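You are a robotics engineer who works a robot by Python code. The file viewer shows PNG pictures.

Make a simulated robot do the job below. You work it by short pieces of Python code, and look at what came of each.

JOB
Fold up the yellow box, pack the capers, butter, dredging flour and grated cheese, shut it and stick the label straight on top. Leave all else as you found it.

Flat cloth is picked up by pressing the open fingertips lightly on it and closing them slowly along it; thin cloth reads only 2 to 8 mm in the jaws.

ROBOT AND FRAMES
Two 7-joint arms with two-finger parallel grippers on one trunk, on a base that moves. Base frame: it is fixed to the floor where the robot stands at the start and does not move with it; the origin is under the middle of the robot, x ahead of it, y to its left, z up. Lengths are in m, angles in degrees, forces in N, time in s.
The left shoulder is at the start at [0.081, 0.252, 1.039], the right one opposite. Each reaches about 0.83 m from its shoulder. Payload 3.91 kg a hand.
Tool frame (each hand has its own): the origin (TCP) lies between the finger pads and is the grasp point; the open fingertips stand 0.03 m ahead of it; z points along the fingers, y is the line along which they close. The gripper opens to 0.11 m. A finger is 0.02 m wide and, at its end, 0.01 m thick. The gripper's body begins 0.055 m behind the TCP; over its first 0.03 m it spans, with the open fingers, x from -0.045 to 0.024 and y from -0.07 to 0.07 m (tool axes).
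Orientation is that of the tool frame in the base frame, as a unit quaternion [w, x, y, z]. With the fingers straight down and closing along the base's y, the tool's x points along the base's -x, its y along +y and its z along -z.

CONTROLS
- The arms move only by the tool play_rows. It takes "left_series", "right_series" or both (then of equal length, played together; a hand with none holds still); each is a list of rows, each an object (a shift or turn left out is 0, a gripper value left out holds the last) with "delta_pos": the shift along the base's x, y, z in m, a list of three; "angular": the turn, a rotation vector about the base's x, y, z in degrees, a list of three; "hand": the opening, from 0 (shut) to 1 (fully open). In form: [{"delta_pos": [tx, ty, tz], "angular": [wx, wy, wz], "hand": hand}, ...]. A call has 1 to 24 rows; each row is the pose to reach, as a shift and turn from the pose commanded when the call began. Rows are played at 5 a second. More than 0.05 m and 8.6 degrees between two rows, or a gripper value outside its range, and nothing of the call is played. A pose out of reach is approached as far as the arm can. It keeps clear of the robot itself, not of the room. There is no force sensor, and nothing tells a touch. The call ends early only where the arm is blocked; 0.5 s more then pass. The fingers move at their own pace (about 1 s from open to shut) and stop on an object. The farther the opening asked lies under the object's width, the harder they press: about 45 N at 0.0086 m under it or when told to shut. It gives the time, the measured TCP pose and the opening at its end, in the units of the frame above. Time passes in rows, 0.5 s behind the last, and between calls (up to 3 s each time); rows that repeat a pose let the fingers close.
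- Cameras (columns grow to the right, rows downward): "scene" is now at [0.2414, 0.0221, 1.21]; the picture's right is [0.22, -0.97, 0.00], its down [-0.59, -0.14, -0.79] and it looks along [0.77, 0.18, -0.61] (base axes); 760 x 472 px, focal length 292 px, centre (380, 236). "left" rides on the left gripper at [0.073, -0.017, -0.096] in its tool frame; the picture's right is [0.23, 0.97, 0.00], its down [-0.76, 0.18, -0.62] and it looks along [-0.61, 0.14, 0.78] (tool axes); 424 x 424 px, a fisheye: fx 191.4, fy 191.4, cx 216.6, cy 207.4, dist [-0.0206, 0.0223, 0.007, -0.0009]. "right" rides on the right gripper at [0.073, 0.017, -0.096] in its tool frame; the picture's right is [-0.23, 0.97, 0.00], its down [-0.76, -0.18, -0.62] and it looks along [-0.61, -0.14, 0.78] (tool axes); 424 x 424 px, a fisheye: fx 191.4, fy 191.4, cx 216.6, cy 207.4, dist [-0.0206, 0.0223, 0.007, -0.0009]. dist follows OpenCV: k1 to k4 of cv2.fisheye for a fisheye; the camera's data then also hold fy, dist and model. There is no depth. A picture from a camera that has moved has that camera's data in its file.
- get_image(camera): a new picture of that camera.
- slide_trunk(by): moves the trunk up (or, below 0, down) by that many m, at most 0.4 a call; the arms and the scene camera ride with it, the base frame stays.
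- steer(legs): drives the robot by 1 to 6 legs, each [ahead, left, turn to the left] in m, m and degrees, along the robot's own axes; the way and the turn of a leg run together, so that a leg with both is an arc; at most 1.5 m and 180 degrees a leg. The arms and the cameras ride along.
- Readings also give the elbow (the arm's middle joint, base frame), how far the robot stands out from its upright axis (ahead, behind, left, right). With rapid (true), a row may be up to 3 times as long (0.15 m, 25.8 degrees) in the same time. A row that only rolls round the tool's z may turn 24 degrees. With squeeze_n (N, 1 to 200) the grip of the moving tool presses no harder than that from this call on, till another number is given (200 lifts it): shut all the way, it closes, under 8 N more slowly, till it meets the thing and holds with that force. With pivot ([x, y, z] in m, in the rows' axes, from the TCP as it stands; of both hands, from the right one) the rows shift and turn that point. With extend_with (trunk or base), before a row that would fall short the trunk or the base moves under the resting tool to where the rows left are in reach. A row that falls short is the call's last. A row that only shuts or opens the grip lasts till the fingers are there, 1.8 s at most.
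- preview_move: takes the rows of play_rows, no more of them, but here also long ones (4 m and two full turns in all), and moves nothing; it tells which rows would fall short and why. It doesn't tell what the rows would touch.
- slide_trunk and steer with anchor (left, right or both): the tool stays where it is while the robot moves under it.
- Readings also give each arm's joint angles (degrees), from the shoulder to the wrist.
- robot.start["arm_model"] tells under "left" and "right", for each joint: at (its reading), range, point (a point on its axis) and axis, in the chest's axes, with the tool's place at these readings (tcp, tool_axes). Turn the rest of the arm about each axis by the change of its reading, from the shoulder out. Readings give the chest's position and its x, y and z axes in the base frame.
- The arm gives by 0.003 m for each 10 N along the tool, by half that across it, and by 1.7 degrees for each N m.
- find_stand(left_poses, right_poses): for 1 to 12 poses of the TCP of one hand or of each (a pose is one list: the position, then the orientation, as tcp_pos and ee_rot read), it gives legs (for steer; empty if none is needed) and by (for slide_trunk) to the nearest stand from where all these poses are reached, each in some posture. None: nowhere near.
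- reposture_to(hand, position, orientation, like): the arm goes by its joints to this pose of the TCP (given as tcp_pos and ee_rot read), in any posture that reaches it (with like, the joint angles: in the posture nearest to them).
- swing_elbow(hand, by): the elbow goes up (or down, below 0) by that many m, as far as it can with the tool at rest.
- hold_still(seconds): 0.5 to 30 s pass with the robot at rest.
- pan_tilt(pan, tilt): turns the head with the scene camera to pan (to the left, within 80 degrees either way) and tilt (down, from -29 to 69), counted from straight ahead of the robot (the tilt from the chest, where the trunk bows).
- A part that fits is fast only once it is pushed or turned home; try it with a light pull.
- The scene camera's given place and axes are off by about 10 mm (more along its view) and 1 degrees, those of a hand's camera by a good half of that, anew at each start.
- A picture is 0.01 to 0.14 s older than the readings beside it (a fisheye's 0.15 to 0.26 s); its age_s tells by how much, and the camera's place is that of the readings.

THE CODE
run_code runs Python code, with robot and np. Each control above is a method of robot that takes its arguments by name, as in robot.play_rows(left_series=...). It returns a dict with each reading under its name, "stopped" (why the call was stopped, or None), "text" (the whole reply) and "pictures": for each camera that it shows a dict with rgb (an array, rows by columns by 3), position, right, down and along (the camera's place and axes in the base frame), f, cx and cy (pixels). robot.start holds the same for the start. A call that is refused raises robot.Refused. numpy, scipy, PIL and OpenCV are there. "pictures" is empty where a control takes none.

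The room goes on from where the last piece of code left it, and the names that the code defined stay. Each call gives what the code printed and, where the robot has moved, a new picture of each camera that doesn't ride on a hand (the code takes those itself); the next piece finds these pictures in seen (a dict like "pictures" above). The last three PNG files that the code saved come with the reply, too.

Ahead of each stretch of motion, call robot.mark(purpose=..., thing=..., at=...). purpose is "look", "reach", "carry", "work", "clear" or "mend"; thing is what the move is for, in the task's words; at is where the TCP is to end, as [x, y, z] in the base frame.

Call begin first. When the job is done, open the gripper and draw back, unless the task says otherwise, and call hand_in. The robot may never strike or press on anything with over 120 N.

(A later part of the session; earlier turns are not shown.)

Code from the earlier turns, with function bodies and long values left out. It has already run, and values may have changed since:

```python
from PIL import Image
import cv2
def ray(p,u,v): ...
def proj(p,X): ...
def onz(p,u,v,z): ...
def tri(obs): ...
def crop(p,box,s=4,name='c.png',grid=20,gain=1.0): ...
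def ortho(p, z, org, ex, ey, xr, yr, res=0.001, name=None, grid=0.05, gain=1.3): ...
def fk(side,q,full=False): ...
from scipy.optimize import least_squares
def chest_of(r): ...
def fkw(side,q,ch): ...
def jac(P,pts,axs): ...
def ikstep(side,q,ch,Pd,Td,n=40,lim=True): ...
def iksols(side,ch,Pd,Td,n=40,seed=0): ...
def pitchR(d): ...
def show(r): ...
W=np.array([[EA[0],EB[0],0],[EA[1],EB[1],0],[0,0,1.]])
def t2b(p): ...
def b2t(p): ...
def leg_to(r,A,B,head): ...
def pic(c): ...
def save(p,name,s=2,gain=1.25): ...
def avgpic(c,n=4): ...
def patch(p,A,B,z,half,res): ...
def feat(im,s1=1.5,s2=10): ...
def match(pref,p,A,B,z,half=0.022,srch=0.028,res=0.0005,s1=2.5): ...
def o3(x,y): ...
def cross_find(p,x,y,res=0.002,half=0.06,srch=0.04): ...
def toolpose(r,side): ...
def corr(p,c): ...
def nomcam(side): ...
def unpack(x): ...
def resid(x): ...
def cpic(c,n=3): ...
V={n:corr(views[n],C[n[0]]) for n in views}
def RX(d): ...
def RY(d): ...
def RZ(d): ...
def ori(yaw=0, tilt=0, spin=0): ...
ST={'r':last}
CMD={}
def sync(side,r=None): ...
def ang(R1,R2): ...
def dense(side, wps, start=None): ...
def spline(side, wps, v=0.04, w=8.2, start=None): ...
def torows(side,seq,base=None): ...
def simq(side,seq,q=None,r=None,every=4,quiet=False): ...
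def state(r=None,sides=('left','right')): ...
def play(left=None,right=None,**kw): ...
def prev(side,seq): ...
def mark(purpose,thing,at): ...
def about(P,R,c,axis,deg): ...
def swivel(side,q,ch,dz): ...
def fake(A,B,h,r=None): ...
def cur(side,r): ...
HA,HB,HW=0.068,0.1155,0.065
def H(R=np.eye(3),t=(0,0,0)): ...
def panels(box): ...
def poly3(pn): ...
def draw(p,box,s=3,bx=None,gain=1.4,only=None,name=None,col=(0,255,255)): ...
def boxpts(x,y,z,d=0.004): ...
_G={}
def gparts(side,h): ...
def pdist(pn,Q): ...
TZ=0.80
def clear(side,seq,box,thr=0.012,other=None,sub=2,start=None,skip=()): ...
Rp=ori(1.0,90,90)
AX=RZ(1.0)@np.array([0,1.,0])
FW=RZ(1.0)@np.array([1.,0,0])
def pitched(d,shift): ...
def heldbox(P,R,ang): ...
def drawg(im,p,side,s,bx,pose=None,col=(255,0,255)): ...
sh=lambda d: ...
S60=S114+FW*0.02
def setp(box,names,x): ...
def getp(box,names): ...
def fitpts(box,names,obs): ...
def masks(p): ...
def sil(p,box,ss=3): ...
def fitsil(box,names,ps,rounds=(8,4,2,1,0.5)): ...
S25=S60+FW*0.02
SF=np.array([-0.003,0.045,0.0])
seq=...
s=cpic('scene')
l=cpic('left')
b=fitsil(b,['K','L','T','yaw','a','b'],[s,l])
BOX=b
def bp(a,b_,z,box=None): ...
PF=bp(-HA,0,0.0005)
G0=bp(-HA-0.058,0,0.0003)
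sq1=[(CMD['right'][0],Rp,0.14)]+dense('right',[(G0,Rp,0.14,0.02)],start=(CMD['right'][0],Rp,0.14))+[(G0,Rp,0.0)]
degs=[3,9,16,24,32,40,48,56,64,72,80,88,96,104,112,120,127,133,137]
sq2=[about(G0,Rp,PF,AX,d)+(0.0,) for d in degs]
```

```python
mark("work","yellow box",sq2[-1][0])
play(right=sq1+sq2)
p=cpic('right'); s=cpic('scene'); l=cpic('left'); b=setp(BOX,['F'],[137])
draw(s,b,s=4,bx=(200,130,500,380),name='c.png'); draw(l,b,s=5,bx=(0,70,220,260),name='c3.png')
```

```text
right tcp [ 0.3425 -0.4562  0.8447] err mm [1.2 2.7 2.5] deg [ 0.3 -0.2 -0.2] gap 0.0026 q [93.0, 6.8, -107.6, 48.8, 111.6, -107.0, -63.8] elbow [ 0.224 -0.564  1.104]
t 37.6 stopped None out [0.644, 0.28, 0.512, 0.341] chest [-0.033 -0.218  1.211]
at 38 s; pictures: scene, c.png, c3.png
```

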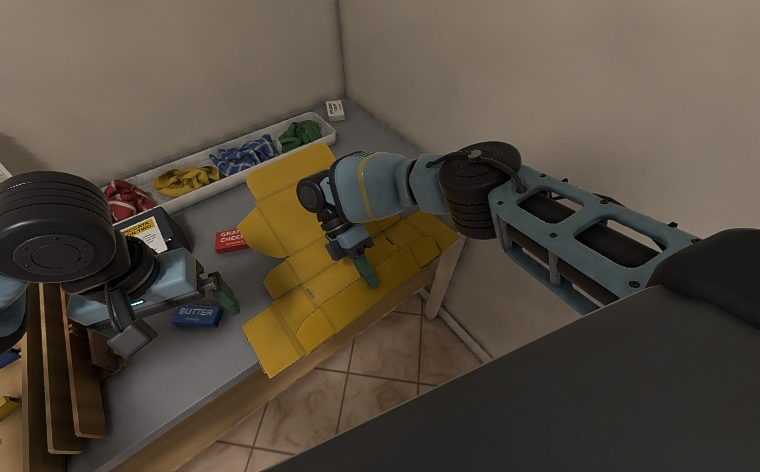

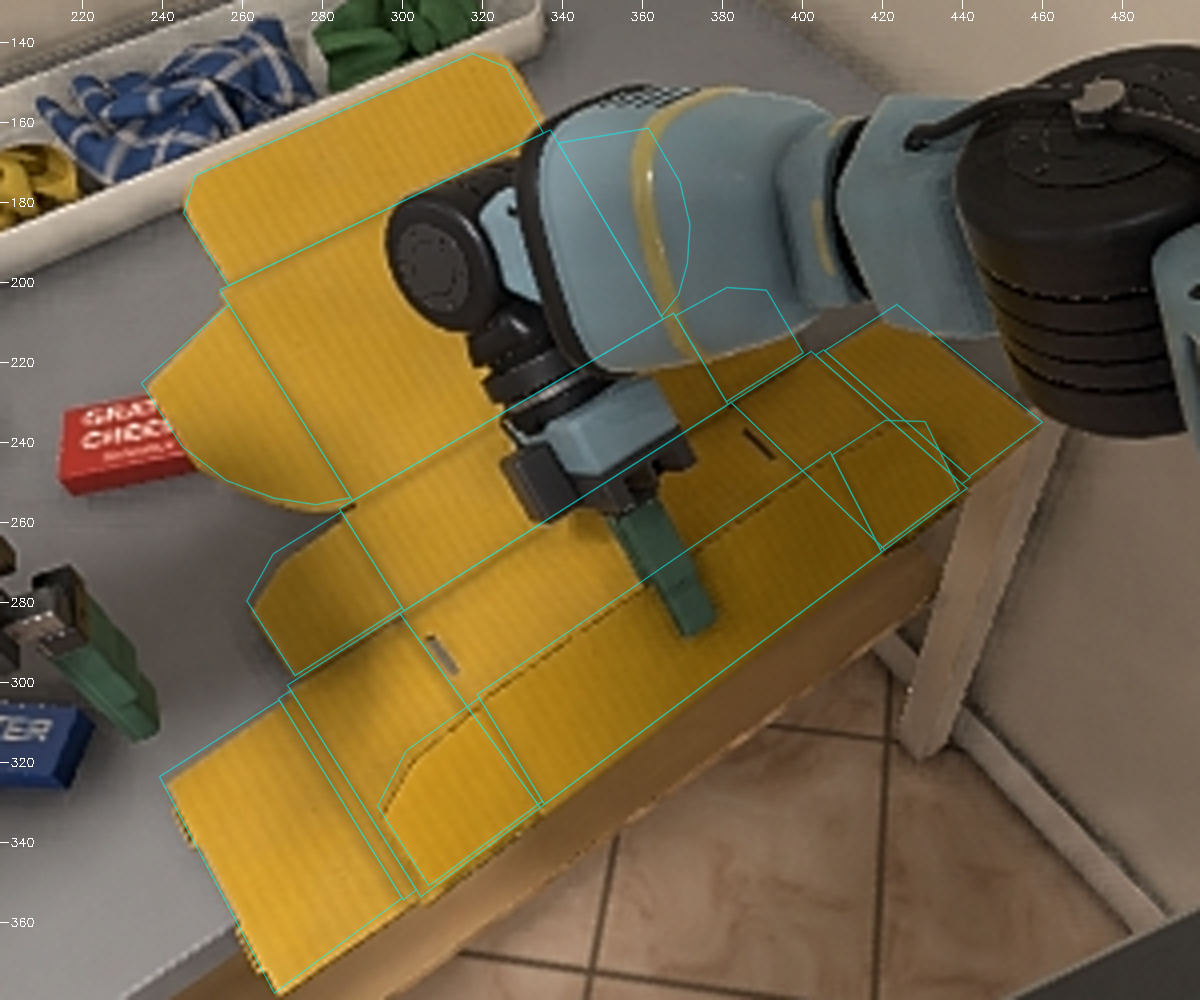

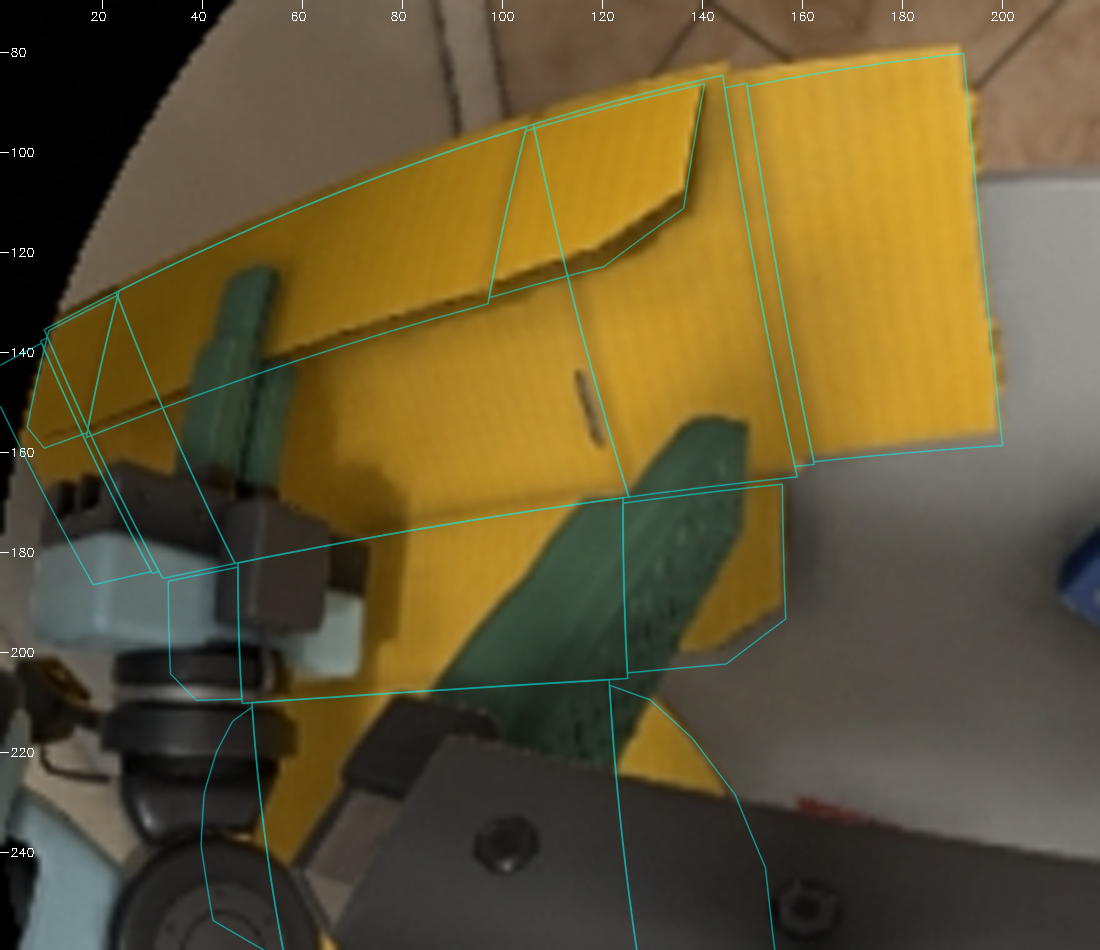

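```python
sq=[about(G0,Rp,PF,AX,d)+(0.0,) for d in (133,126,118,110,102,96,92)]
sq+=[(sq[-1][0],sq[-1][1],0.7)]
mark("work","yellow box",sq[-1][0])
play(right=sq)
p=cpic('right'); s=cpic('scene'); l=cpic('left'); b=setp(BOX,['F'],[80])
b=fitsil(b,['F','K','yaw','a','b'],[s,l])
draw(s,b,s=4,bx=(200,130,500,380),name='c.png'); draw(l,b,s=5,bx=(0,50,220,240),name='c3.png'); draw(p,b,s=2,name='c2.png')
```

```text
right tcp [ 0.3015 -0.4583  0.8612] err mm [0.7 1.3 0.7] deg [ 0.4 -0.   0. ] gap 0.0771 q [103.8, 33.8, -111.1, 109.8, 79.0, -69.8, -28.1] elbow [ 0.155 -0.701  1.164]
t 39.9 stopped None out [0.472, 0.28, 0.512, 0.485] chest [-0.032 -0.219  1.21 ]
{'F': 77.5, 'K': 36.5, 'yaw': 1.6, 'a': 365.0, 'b': -459.5} cost 19004
at 40 s; pictures: scene, c.png, c3.png, c2.png
```

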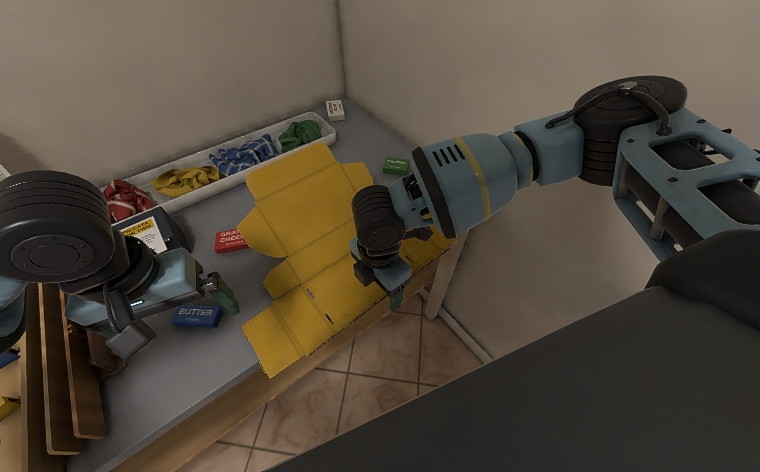

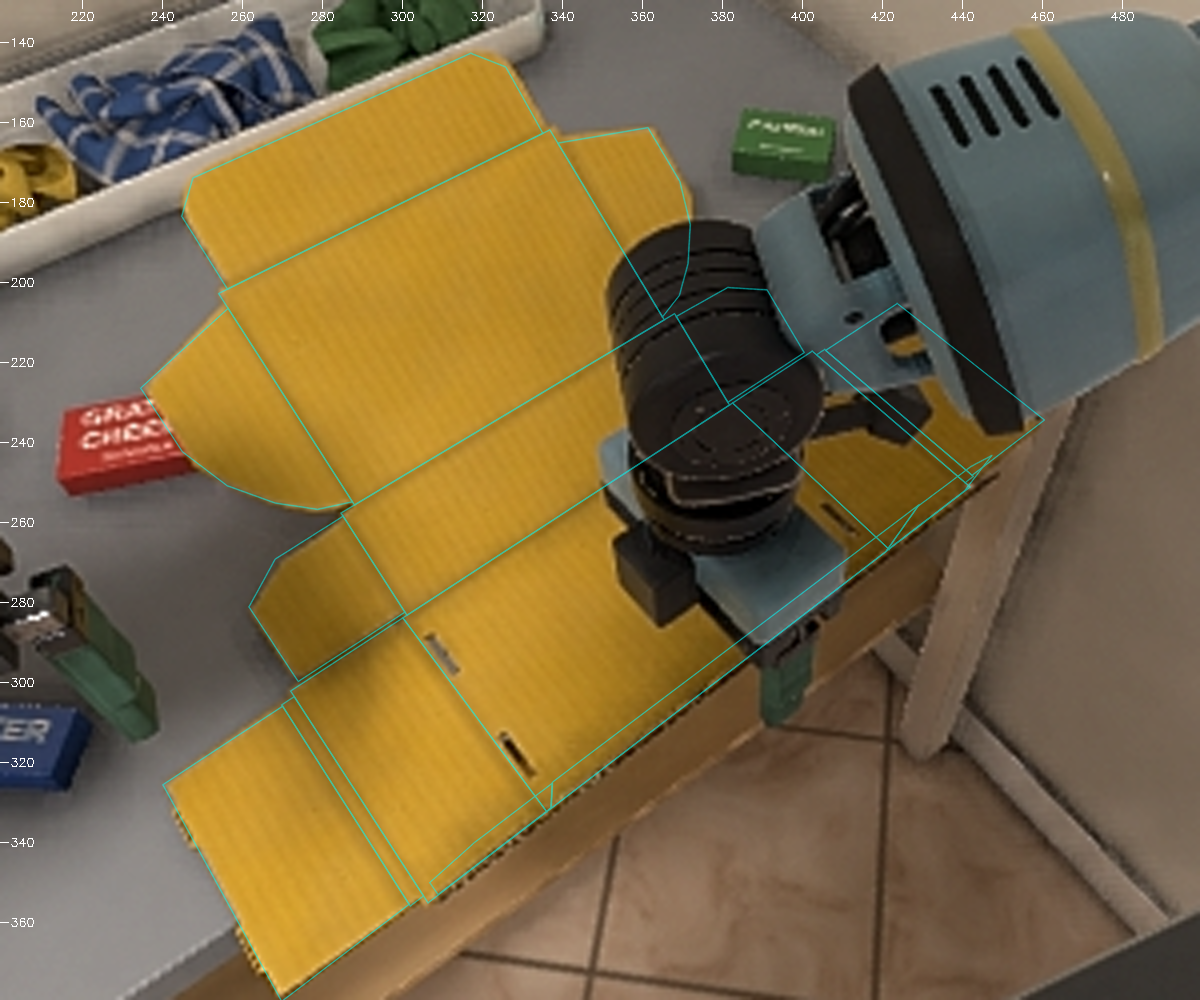

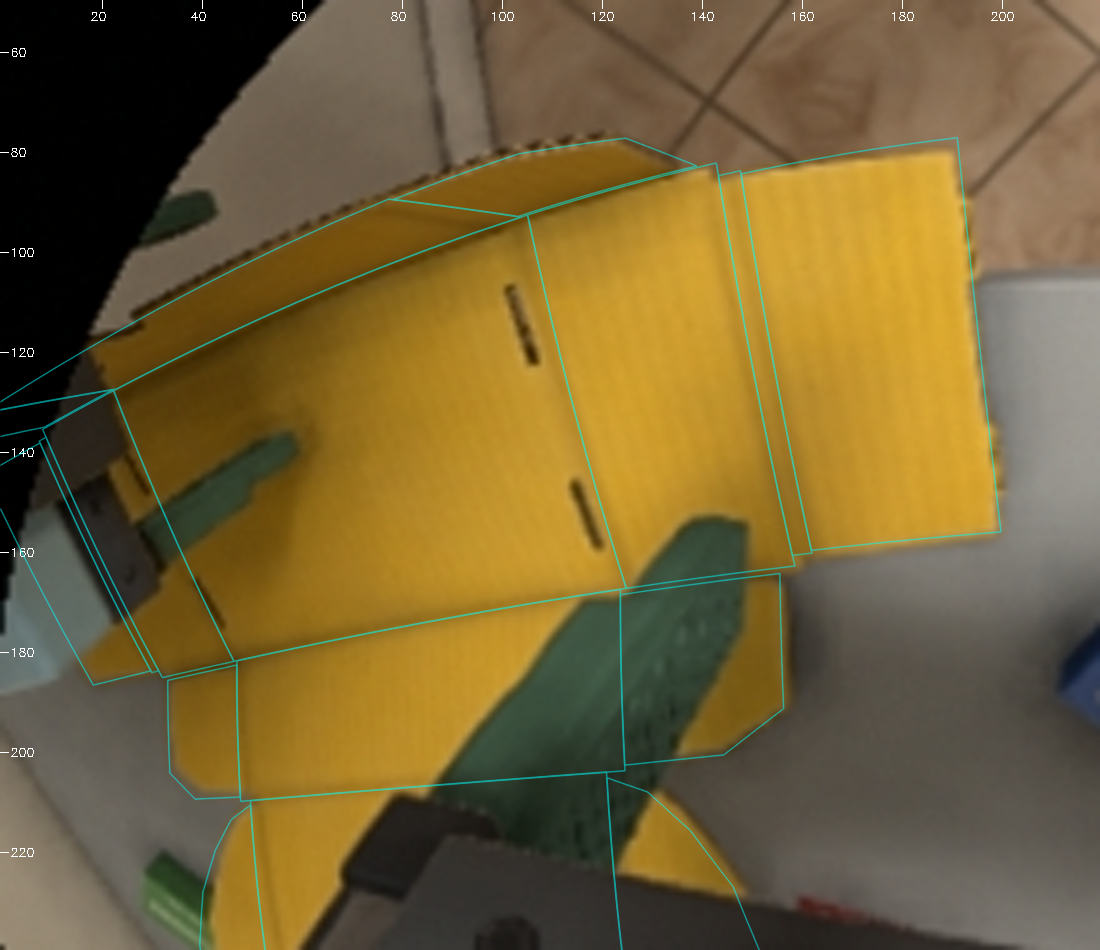

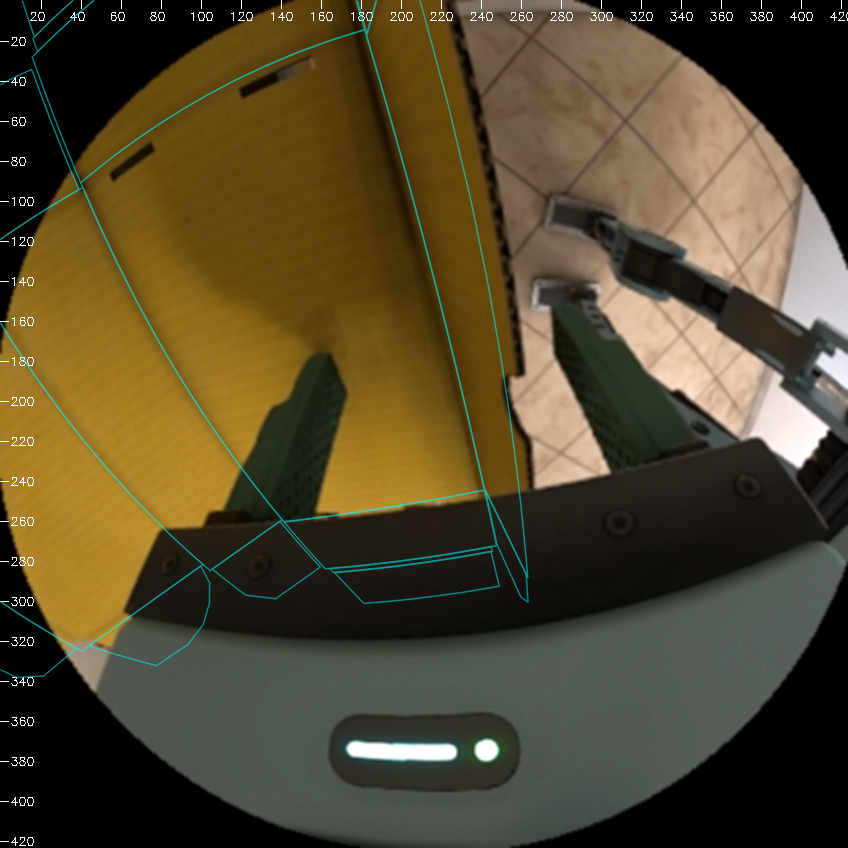

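```python
BOX=setp(b,['F','yaw','a','b'],[72,1.3,366,-458.5])
sync('left')
TAU=25
RL=ori(-90+BOX['yaw'],90-TAU,180)
tipL=bp(HA+0.0015,0.113-0.016,0.025)
GL=tipL-RL[:,2]*0.03
print(GL,RL)
bu=setp(BOX,['K'],[90])
clear('left',[(GL,RL,0.03)],bu,thr=0.02,start=(GL,RL,0.03))
off=RZ(BOX['yaw'])@np.array([0.024,0,0])
sqL=spline('left',[((0.42,-0.205,0.955),ori(-90,20,140),1.0),(GL+off-RL[:,2]*0.085+[0,0,0.012],ori(-90,58,175),1.0),(GL+off,RL,1.0,0.025)])
clear('left',sqL,BOX,thr=0.015,other=CMD['right']); simq('left',sqL,every=2); prev('left',sqL)
```

```text
[ 0.4327 -0.3328  0.8397] [[ 0.0096 -0.9997  0.0206]
 [-0.4225 -0.0227 -0.9061]
 [ 0.9063 -0.     -0.4226]]
0 [ 0.433 -0.333  0.84 ] body:KL 4 cam:DL 0 f+:base 16 f+:K 0 f+:KL 0 f+:table 18 f-:base 16 f-:K 3 f-:KL 3 f-:table 18
15 [ 0.455 -0.266  0.878] f-:DL 4
16 [ 0.456 -0.285  0.866] f-:DL 0
17 [ 0.457 -0.308  0.853] f-:DL 0
18 [ 0.457 -0.332  0.84 ] f-:L 13 f-:DL 0 body:KL 12 body:DL 9
1 [ 0.385 -0.179  0.986] [ 92.  41. -75. 117.  82. -95.  89.] elbow [0.36 0.14 1.13] wrist [ 0.39 -0.16  1.18] 
3 [ 0.396 -0.185  0.979] [ 89.  42. -73. 115.  82. -91. 100.] elbow [0.35 0.15 1.12] wrist [ 0.41 -0.15  1.17] 
5 [ 0.406 -0.193  0.97 ] [ 87.  43. -71. 114.  81. -86. 112.] elbow [0.35 0.15 1.11] wrist [ 0.41 -0.15  1.15] 
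7 [ 0.416 -0.202  0.959] [ 83.  43. -70. 113.  78. -81. 125.] elbow [0.34 0.15 1.1 ] wrist [ 0.42 -0.14  1.14] 
9 [ 0.428 -0.212  0.946] [ 78.  45. -66. 110.  79. -72. 131.] elbow [0.33 0.16 1.08] wrist [ 0.43 -0.12  1.11] 
11 [ 0.441 -0.225  0.925] [ 71.  45. -63. 106.  83. -60. 131.] elbow [0.31 0.17 1.06] wrist [ 0.45 -0.1   1.07] 
13 [ 0.452 -0.242  0.902] [ 64.  43. -59. 100.  89. -49. 130.] elbow [0.3  0.17 1.03] wrist [ 0.46 -0.09  1.02] 
15 [ 0.455 -0.266  0.878] [ 58.  39. -57.  95.  93. -40. 127.] elbow [0.28 0.15 1.  ] wrist [ 0.45 -0.1   0.97] 
17 [ 0.457 -0.308  0.853] [ 56.  32. -57.  88.  94. -37. 124.] elbow [0.28 0.11 0.98] wrist [ 0.45 -0.14  0.94] 
18 [ 0.457 -0.332  0.84 ] [ 56.  27. -57.  83.  96. -35. 121.] elbow [0.28 0.09 0.96] wrist [ 0.45 -0.16  0.92] 
every row is in reach
at 40 s; pictures: scene
```

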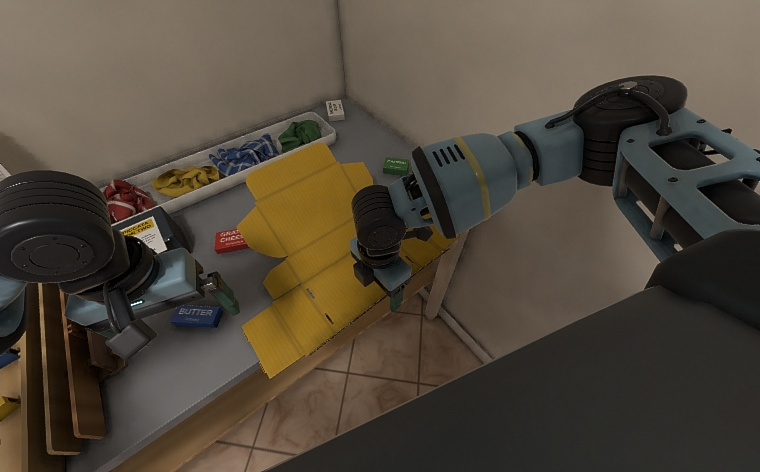

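```python
crop(V['s3'],(0,190,240,472),s=4,name='c.png',gain=1.6)
crop(V['s2'],(0,150,260,460),s=4,name='c2.png',gain=1.6)
crop(V['l2'],(220,130,424,300),s=5,name='c3.png',gain=1.6)
```

```text
at 40 s; pictures: c.png, c2.png, c3.png
```

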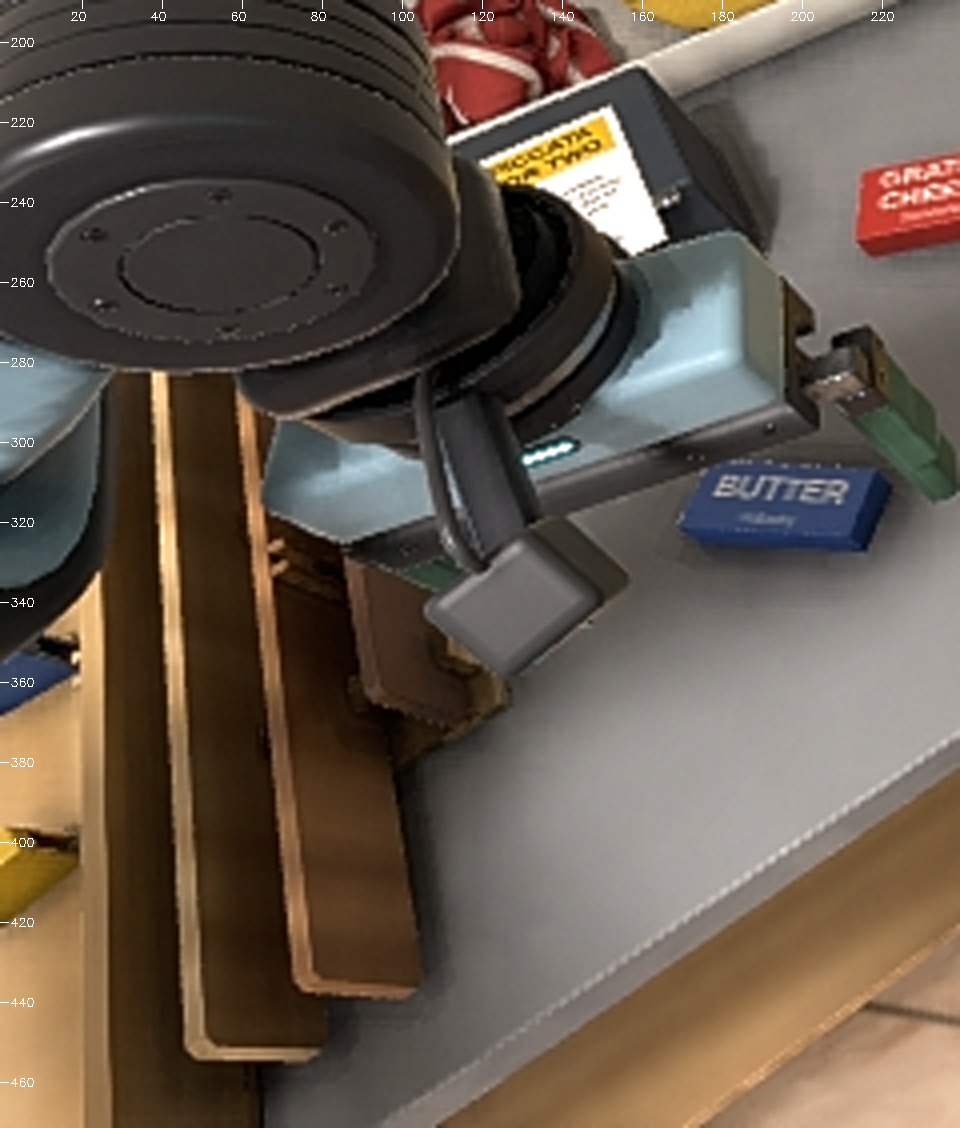

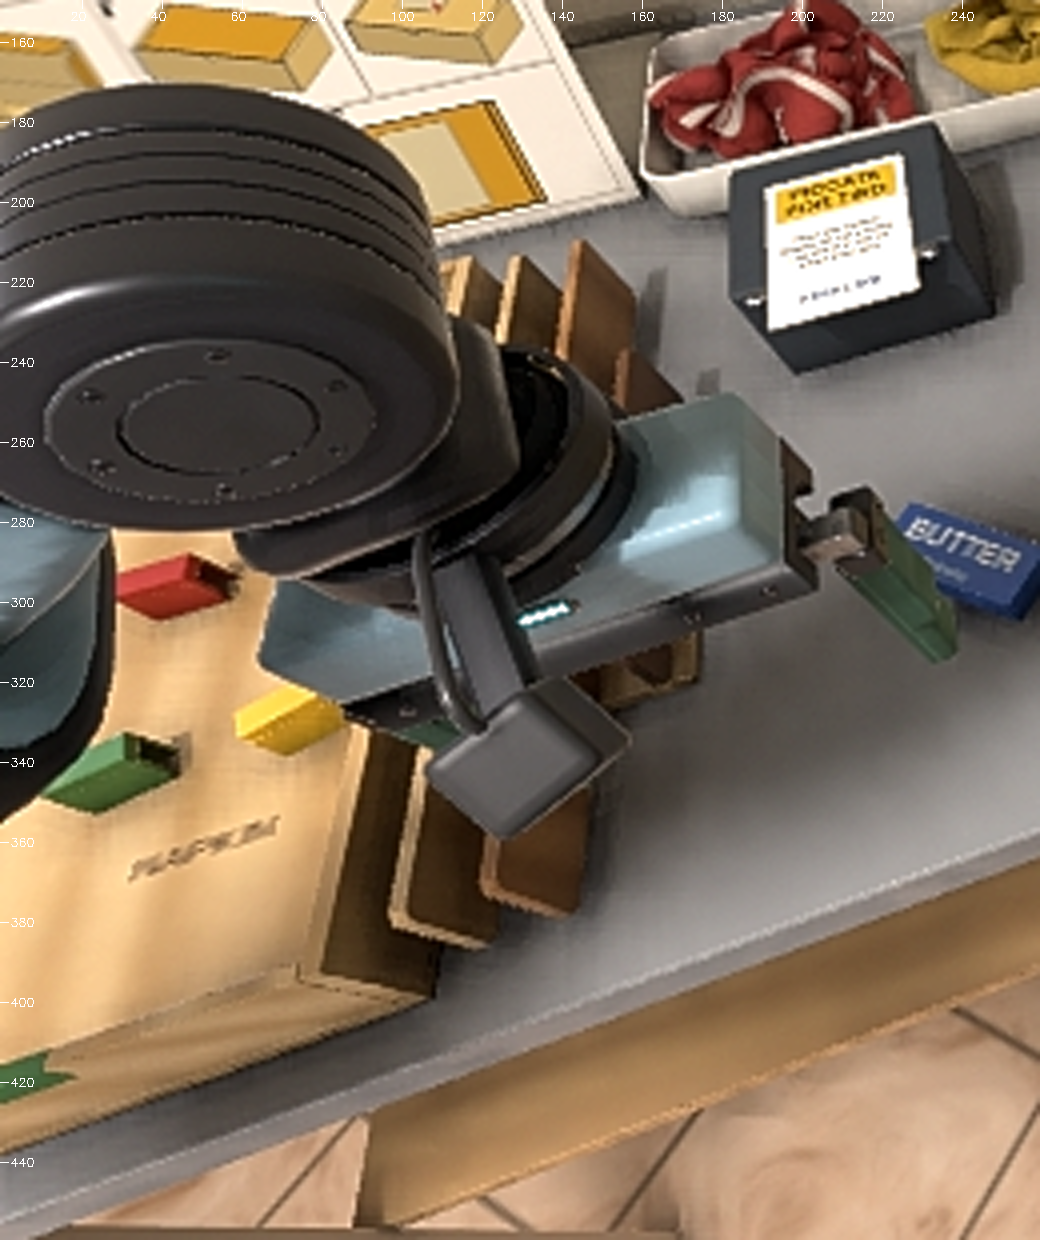

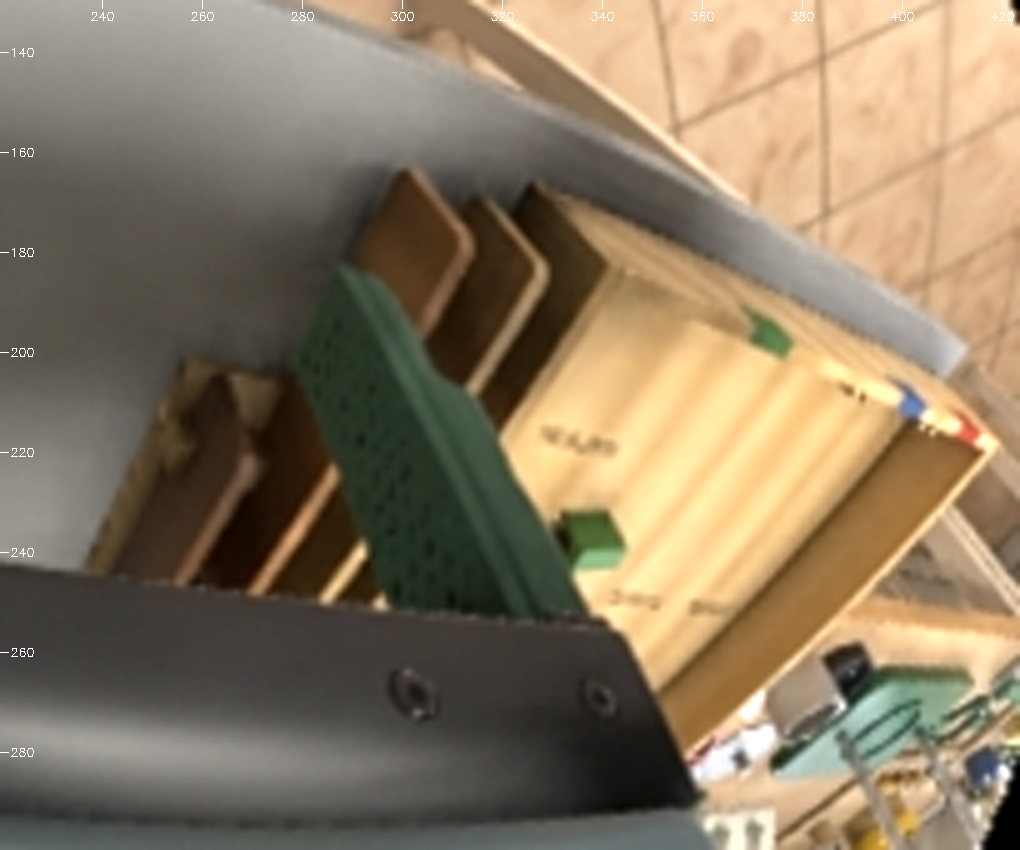

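```python
def T3(*obs):
    X,e=tri(obs); return np.round(b2t(X),4),np.round(np.array(e)*1e3,1)
print('div1 top',T3((V['s3'],74,436),(V['s2'],120,372),(V['l2'],313,177)))
print('div2 top',T3((V['s3'],47,452),(V['s2'],98,380),(V['l2'],328,184)))
print('small top',T3((V['s3'],91,364),(V['l2'],270,221)))
print('drawer top',T3((V['s2'],80,395),(V['l2'],341,182)))
def tip2tcp(tip,R): return np.array(tip)-R[:,2]*0.03
for tau,h,ov in ((25,0.025,0.016),(20,0.022,0.014),(18,0.025,0.014),(22,0.018,0.013)):
    R_=ori(-90+BOX['yaw'],90-tau,180); G=tip2tcp(bp(HA+0.0015,0.113-ov,h),R_); print(tau,h,ov)
    clear('left',[(G,R_,0.03)],bu,thr=0.02,start=(G,R_,0.03),skip=('K','base'))
crop(s,(90,280,250,380),s=6,name='c.png',gain=1.6)
Pq,Tq=toolpose(ST['r'],'left')
im=crop(s,(90,280,250,380),s=6,name=None,gain=1.6)
for k,G in gparts('left',1).items():
    for u in (proj(s,G@Tq.T+Pq)-[90,280]+0.5)*6:
        if k=='cam': cv2.circle(im,(int(u[0]),int(u[1])),1,(255,0,255),-1)
Image.fromarray(im).save('c.png')
```

```text
div1 top (array([0.3762, 0.0313, 0.861 ]), array([0.8, 0.3, 1.2]))
div2 top (array([0.3792, 0.0654, 0.8578]), array([0.8, 1.2, 0.5]))
small top (array([0.5213, 0.0356, 0.7991]), array([0.2, 0.2]))
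drawer top (array([0.3699, 0.0949, 0.8496]), array([1.9, 1.9]))
25 0.025 0.016
0 [ 0.433 -0.333  0.84 ] body:KL 4 cam:DL 0 f+:KL 0 f+:table 18 f-:KL 3 f-:table 18
20 0.022 0.014
0 [ 0.433 -0.33   0.834] body:KL 5 body:SL 15 body:PL 11 body:IL 9 body:table 11 cam:DL 4 f+:KL 0 f+:SL 16 f+:table 15 f-:KL 3 f-:SL 17 f-:table 15
18 0.025 0.014
0 [ 0.433 -0.329  0.836] body:KL 6 body:SL 15 body:PL 10 body:IL 8 body:table 10 cam:DL 9 f+:KL 0 f+:SL 19 f+:table 17 f-:KL 3 f-:SL 19 f-:table 17
22 0.018 0.013
0 [ 0.433 -0.329  0.831] body:KL 4 body:SL 16 body:PL 11 body:IL 8 body:table 10 cam:DL 1 f+:KL 0 f+:SL 13 f+:table 11 f-:KL 3 f-:SL 13 f-:table 11
at 40 s; pictures: c.png
```

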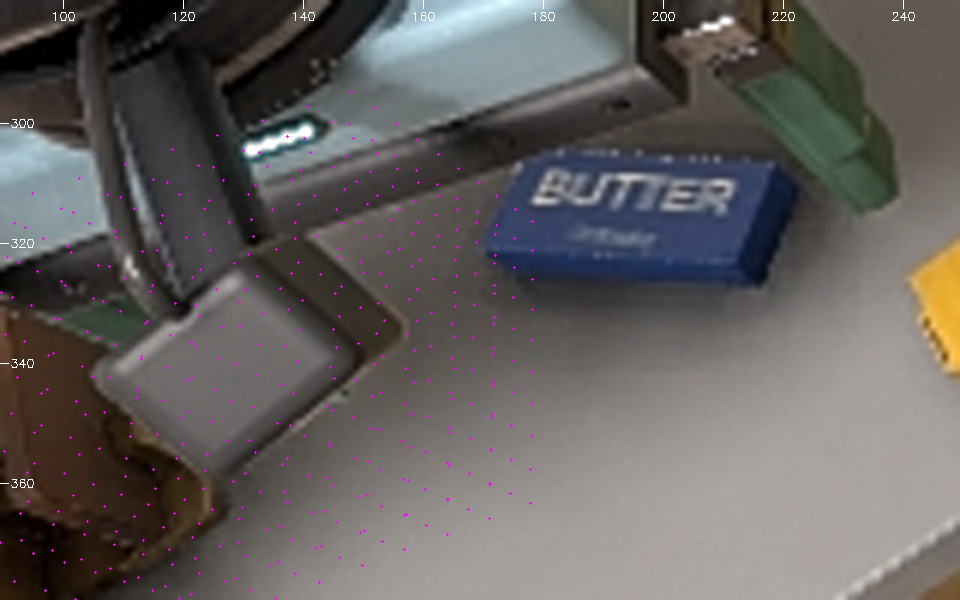

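```python
for sd,sy in (('left',-0.017),('right',0.017)): _G[sd]['cam']=boxpts((.062,.098),(sy-.017,sy+.017),(-.125,-.088),.005)
def slotfit(box,ps,z=0.803,show=True):
    # dark slots in the base, found in a top view
    got=[]
    for p in ps:
        for a in (-0.0355,0.0355):
            for b_ in (-0.1105,0.1105):
                X=bp(a,b_,0,box); im=patch(p,X[0],X[1],z,0.026,0.0005).astype(np.float32)
                y=(im[...,0]-im[...,2]); y=y/np.median(y)
                T=np.ones((76,24),np.float32); T[10:66,8:16]=0
                c=cv2.matchTemplate(cv2.GaussianBlur(y,(0,0),1),cv2.GaussianBlur(T,(0,0),2),cv2.TM_CCOEFF_NORMED); c=c[:,24:-24]
                i,j=np.unravel_index(c.argmax(),c.shape)
                if c.max()>0.7:
                    got.append((a,b_,X[0]-(i-(c.shape[0]-1)/2)*0.0005,X[1]-(j-(c.shape[1]-1)/2)*0.0005,c.max()))
    got=np.array(got)
    if len(got)<2: print('too few',got); return box
    f=lambda x: ((RZ(x[2])[:2,:2]@got[:,:2].T).T+x[:2]-got[:,2:4]).ravel()*1e3
    so=least_squares(f,[box['c'][0],box['c'][1],box['yaw']],x_scale=[.001,.001,.3]); print('slots',len(got),so.x,np.round(so.fun,1))
    return setp(box,['a','b','yaw'],[so.x[0]*1e3,so.x[1]*1e3,so.x[2]])
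for q in (p,l,s): slotfit(BOX,[q])
BOX=slotfit(BOX,[p,l,s])
```

```text
slots 2 [ 0.3643 -0.4576  2.5821] [-1. -0.  1.  0.]
slots 2 [ 0.3751 -0.462   5.761 ] [-0.1 -0.   0.1  0. ]
slots 3 [ 0.3637 -0.4581  1.0012] [-0.1 -1.7 -0.5  1.3  0.6  0.4]
slots 7 [ 0.3655 -0.4592  1.4724] [-1.9 -1.   0.1 -2.3 -1.6  6.  -1.1  0.7  2.6 -3.   0.4 -0.   1.4 -0.3]
at 40 s; pictures: none, as the robot has not moved
```

```python
BOX=setp(BOX,['a','b','yaw'],[365,-458.6,1.3]); FW=RZ(BOX['yaw'])@np.array([1.,0,0]); AX=RZ(BOX['yaw'])@np.array([0,1.,0])
Rv=ori(BOX['yaw'],0,90)
GR=bp(-HA-0.0015,0.055,0.018+0.03)
sqR=spline('right',[(GR+[0,0,0.004]-FW*0.004,Rv,0.4,0.02),(GR,Rv,0.12,0.003)])
sqR+=[(GR,Rv,0.0)]*2
TAU=20; RL=ori(-90+BOX['yaw'],90-TAU,180)
GL=tip2tcp(bp(HA+0.0015,0.113-0.015,0.0225),RL)
G1=GL+FW*0.022
sqL=spline('left',[((0.42,-0.195,0.95),ori(-90,25,145),1.0),(G1-RL[:,2]*0.095+[0,0,0.004],ori(-89,66,178),1.0),(G1,RL,1.0,0.025)])
clear('left',sqL,BOX,thr=0.012,other=sqR[-1]); clear('right',sqR,BOX,skip=('F',)); simq('left',sqL,every=4)
BUT=(np.array([0.49,-0.15,0.83]))
for P,R,h in sqL[-8:]:
    Q=np.vstack(list(gparts('left',h).values()))@R.T+P; m=(np.abs(Q[:,0]-0.49)<0.055)&(np.abs(Q[:,1]+0.145)<0.055); print('low over butter',Q[m,2].min().round(3),end='; ')
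```

```text
17 [ 0.453 -0.277  0.852] f-:DL 9
18 [ 0.453 -0.303  0.843] f-:DL 6
19 [ 0.454 -0.33   0.835] f-:DL 5 body:KL 10 body:PL 10 body:IL 9 body:table 11
3 [ 0.394 -0.18   0.98 ] [ 89.  44. -72. 116.  83. -89.  99.] elbow [0.35 0.15 1.12] wrist [ 0.41 -0.15  1.17] 
7 [ 0.413 -0.191  0.959] [ 82.  47. -68. 115.  80. -78. 123.] elbow [0.33 0.17 1.1 ] wrist [ 0.42 -0.12  1.14] 
11 [ 0.435 -0.207  0.923] [ 69.  49. -63. 108.  85. -57. 129.] elbow [0.3  0.19 1.06] wrist [ 0.44 -0.08  1.07] 
15 [ 0.452 -0.241  0.871] [ 52.  42. -54.  95. 106. -37. 115.] elbow [0.26 0.17 0.99] wrist [ 0.45 -0.07  0.95] 
19 [ 0.454 -0.33   0.835] [ 53.  27. -56.  81. 105. -34. 109.] elbow [0.27 0.09 0.96] wrist [ 0.45 -0.15  0.9 ] 
low over butter 0.911; low over butter 0.89; low over butter 0.87; low over butter 0.852; low over butter 0.841; low over butter 0.835; low over butter 0.836; low over butter 0.83;
at 40 s; pictures: none, as the robot has not moved
```

```python
def cub(o):
    a,b_,yaw,L,Wd,Hh=o; c=np.array([[x*L/2,y*Wd/2,z*Hh] for z in (0,1) for x,y in ((-1,-1),(1,-1),(1,1),(-1,1))]); return c@RZ(yaw).T+[a,b_,TZ]
def objsil(p,o,ss=3):
    h,w=p['rgb'].shape[:2]; uv=(proj(p,cub(o)@W.T)+0.5)*ss-0.5; m=np.zeros((h*ss,w*ss),np.uint8)
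    cv2.fillConvexPoly(m,cv2.convexHull((uv*8).astype(np.int32)),255,cv2.LINE_8,3); return cv2.resize(m,(w,h),interpolation=cv2.INTER_AREA).astype(np.float32)/255
def colmask(p,kind):
    im=p['rgb'].astype(np.float32); R,G,B=im[...,0],im[...,1],im[...,2]
    v={'blue':(B-R)/(B+R+5)-0.06,'red':(R-G)/(R+G+5)-0.14,'green':(G-R)/(G+R+5)-0.02}[kind]
    m=np.clip(v/0.14,0,1); f=cv2.morphologyEx((m>0.5).astype(np.uint8),cv2.MORPH_CLOSE,np.ones((9,9),np.uint8)); return np.maximum(m,cv2.erode(f,np.ones((3,3),np.uint8)))
def fitobj(o,ps,kind,free=range(6)):
    o=np.array(o,float); D=[]
    for p in ps: D.append((p,colmask(p,kind),cv2.dilate((objsil(p,o)>0).astype(np.uint8),np.ones((11,11),np.uint8))))
    cost=lambda o: sum((np.abs(objsil(p,o)-m)*v).sum() for p,m,v in D); c=cost(o); sc=np.array([.001,.001,1,.001,.001,.001])
    rg=np.random.default_rng(0); fm=np.zeros(6); fm[list(free)]=1
    for it in range(500):
        d=rg.normal(size=6)*(rg.random(6)<0.5)*sc*fm*(2 if it<150 else 0.8 if it<350 else 0.4); c2=cost(o+d)
        if c2<c: o=o+d; c=c2
    print(kind,o,round(float(c),1)); return o
def drawobj(p,o,s=8,pad=14,gain=1.7):
    uv=proj(p,cub(o)@W.T); c=uv.mean(0); r=int(np.abs(uv-c).max()+pad); x0=max(0,int(c[0])-r); y0=max(0,int(c[1])-r)
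    im=crop(p,(x0,y0,x0+2*r,y0+2*r),s=s,name=None,gain=gain,grid=10); u=(uv-[x0,y0]+0.5)*s
    for i,j in ((0,1),(1,2),(2,3),(3,0),(4,5),(5,6),(6,7),(7,4),(0,4),(1,5),(2,6),(3,7)): cv2.line(im,tuple(int(v) for v in u[i]),tuple(int(v) for v in u[j]),(255,255,0),1,cv2.LINE_AA)
    return cv2.resize(im,(400,400))
OBJ={}
OBJ['butter']=fitobj([0.487,-0.148,50,0.085,0.035,0.025],[V['s0'],V['s1'],V['l0'],V['l2'],V['l3']],'blue')
OBJ['cheese']=fitobj([0.625,-0.278,70,0.085,0.05,0.03],[V['s2'],V['s3']],'red')
Image.fromarray(np.vstack([np.hstack([drawobj(V[n],OBJ['butter']) for n in ('s0','l0','l3')]),np.hstack([drawobj(V[n],OBJ['cheese']) for n in ('s2','s3','r4')])])).save('c.png')
```

```text
blue [ 0.4882 -0.1471 48.564   0.082   0.0333  0.0211] 298.2
red [ 0.6209 -0.2799 67.3802  0.0855  0.0441  0.0258] 46.5
at 40 s; pictures: c.png
```

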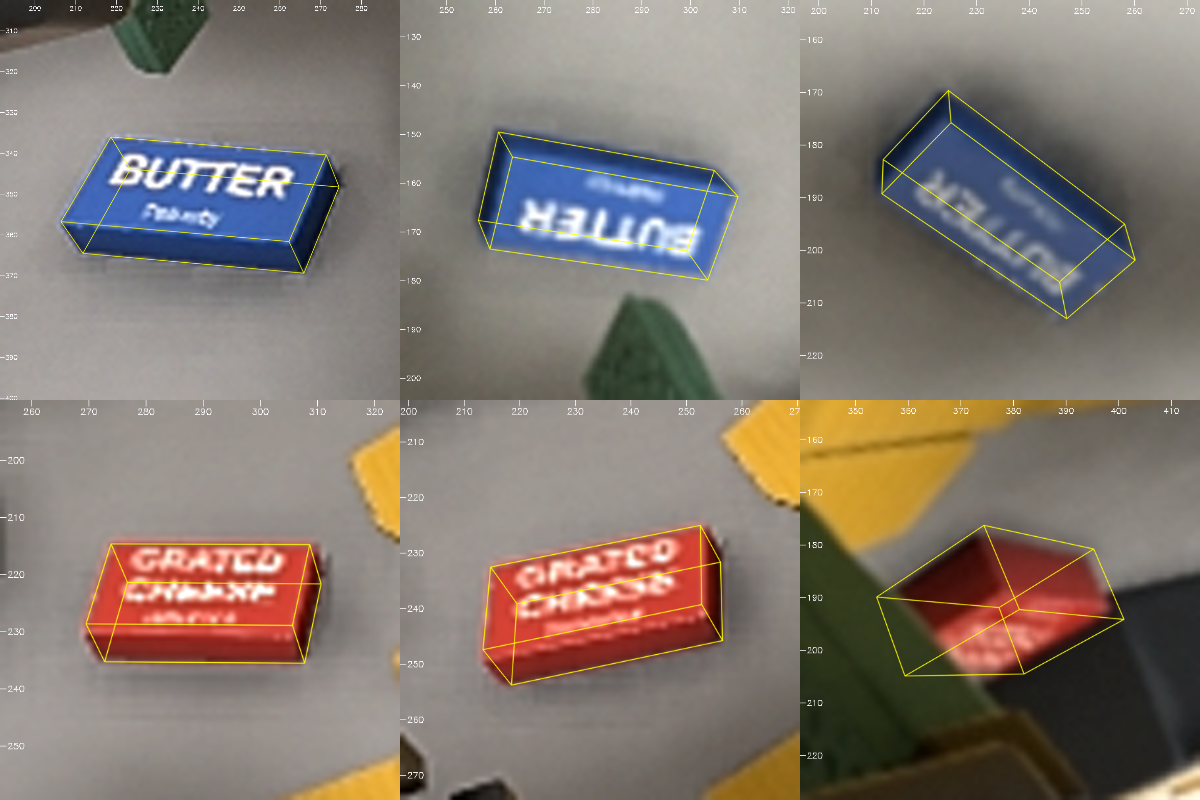

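```python
mark("reach","yellow box",sqL[-3][0])
play(left=sqL[:-2],right=sqR)
def look(box,sb=(200,130,500,380),fit=None,use='sl',sg=4):
    global s,l,p
    s=cpic('scene'); l=cpic('left'); p=cpic('right')
    if fit: box=fitsil(box,fit,[{'s':s,'l':l,'r':p}[c] for c in use])
    draw(s,box,s=sg,bx=sb,name='c.png'); draw(l,box,s=2,name='cl.png',gain=1.7); draw(p,box,s=2,name='cr.png',gain=1.7); return box
look(setp(BOX,['F'],[90]))
```

```text
left tcp [ 0.4534 -0.2764  0.852 ] err mm [ 0.4  0.7 -0. ] deg [ 0.2  0.2 -0.1] gap 0.11 q [51.4, 35.1, -53.6, 88.8, 104.7, -36.2, 112.8] elbow [0.26  0.138 0.97 ]
right tcp [ 0.2946 -0.4028  0.851 ] err mm [0.3 2.4 1. ] deg [-0.2 -0.1  0.1] gap 0.0024 q [101.3, 26.3, -110.5, 110.6, 74.2, -70.7, -18.7] elbow [ 0.179 -0.669  1.153]
t 43.9 stopped None out [0.578, 0.28, 0.505, 0.444] chest [-0.033 -0.219  1.211]
at 44 s; pictures: scene, c.png, cl.png, cr.png
```

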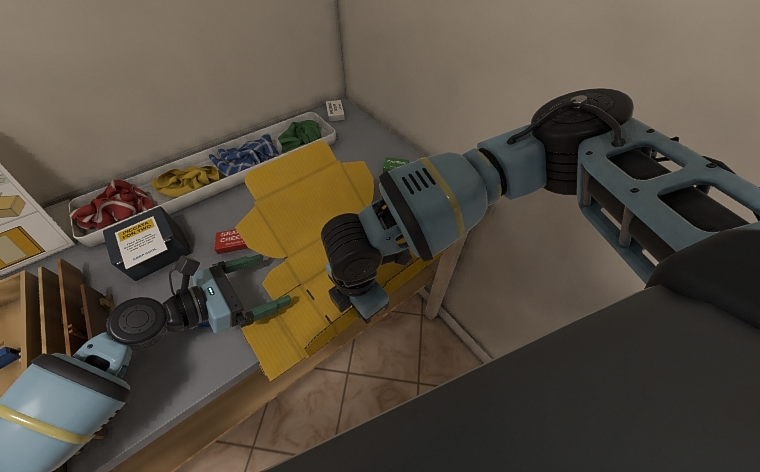

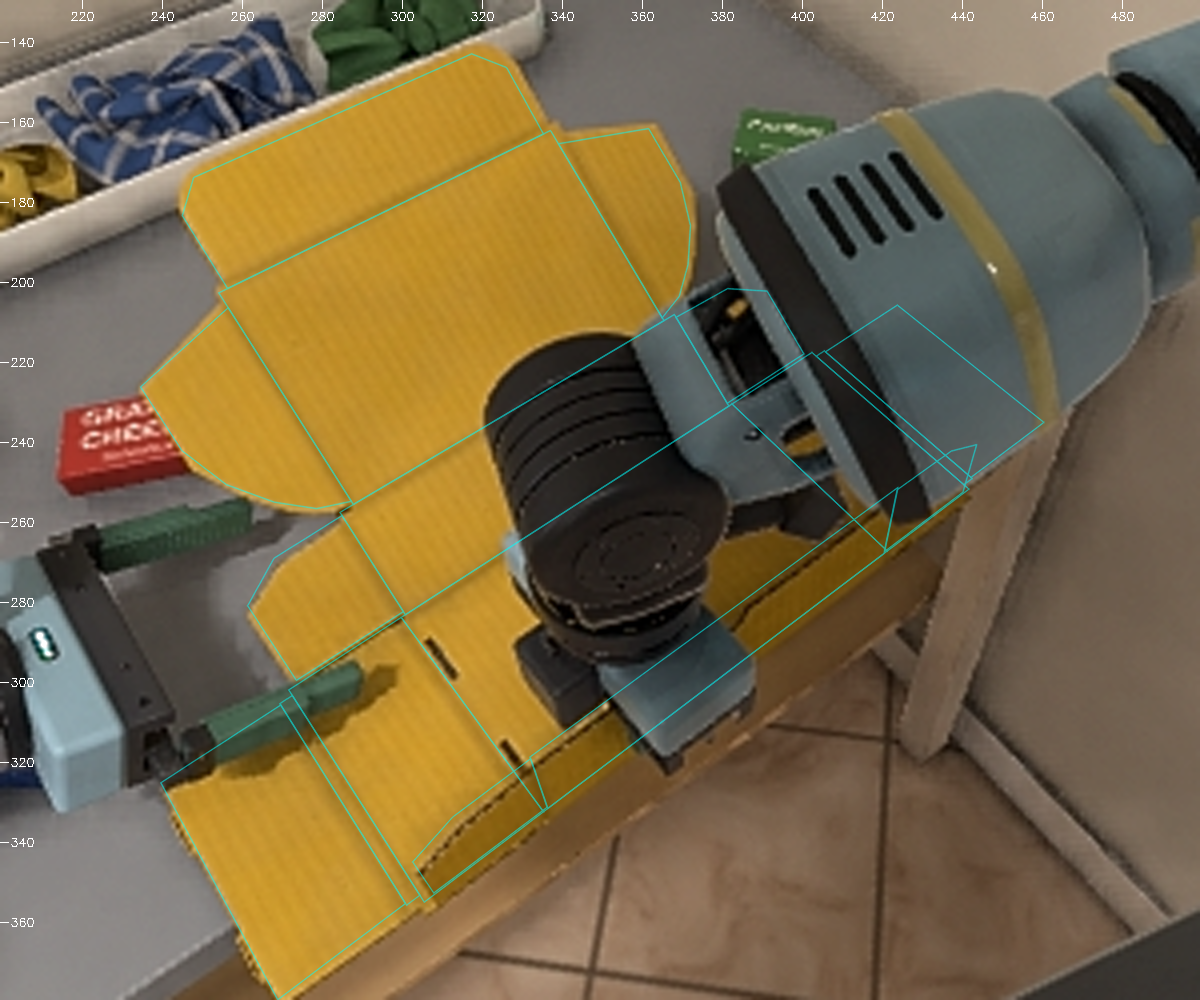

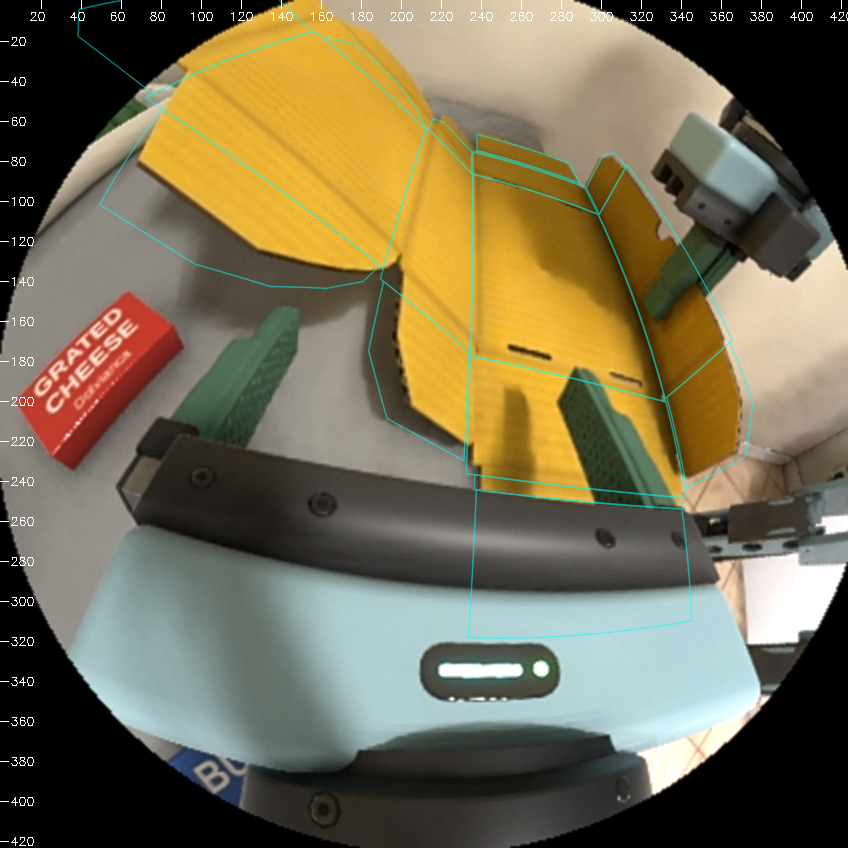

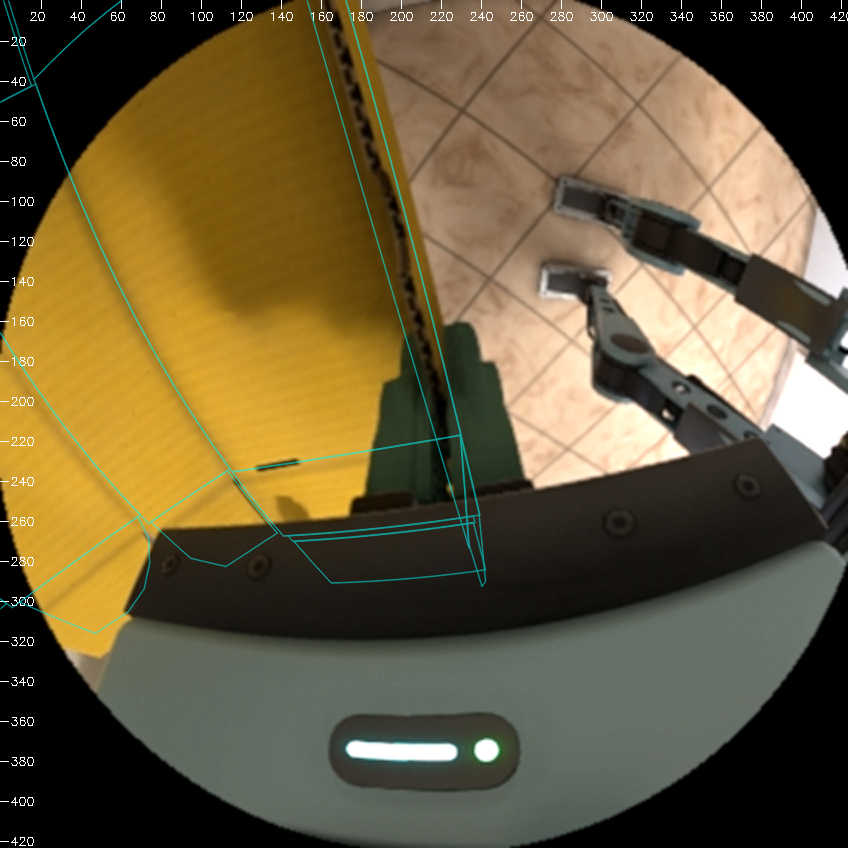

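```python
b=fitsil(setp(BOX,['F','K'],[88,40]),['K','L','T','F','pitch','a','b','z'],[s,l])
draw(s,b,s=4,bx=(200,130,500,380),name='c.png'); draw(l,b,s=3,bx=(40,0,400,300),name='cl.png',gain=1.5)
```

```text
{'K': 39.0, 'L': 2.3, 'T': 4.6, 'F': 96.0, 'pitch': -1.8, 'a': 360.5, 'b': -459.1, 'z': 798.0} cost 12300
at 44 s; pictures: c.png, cl.png
```

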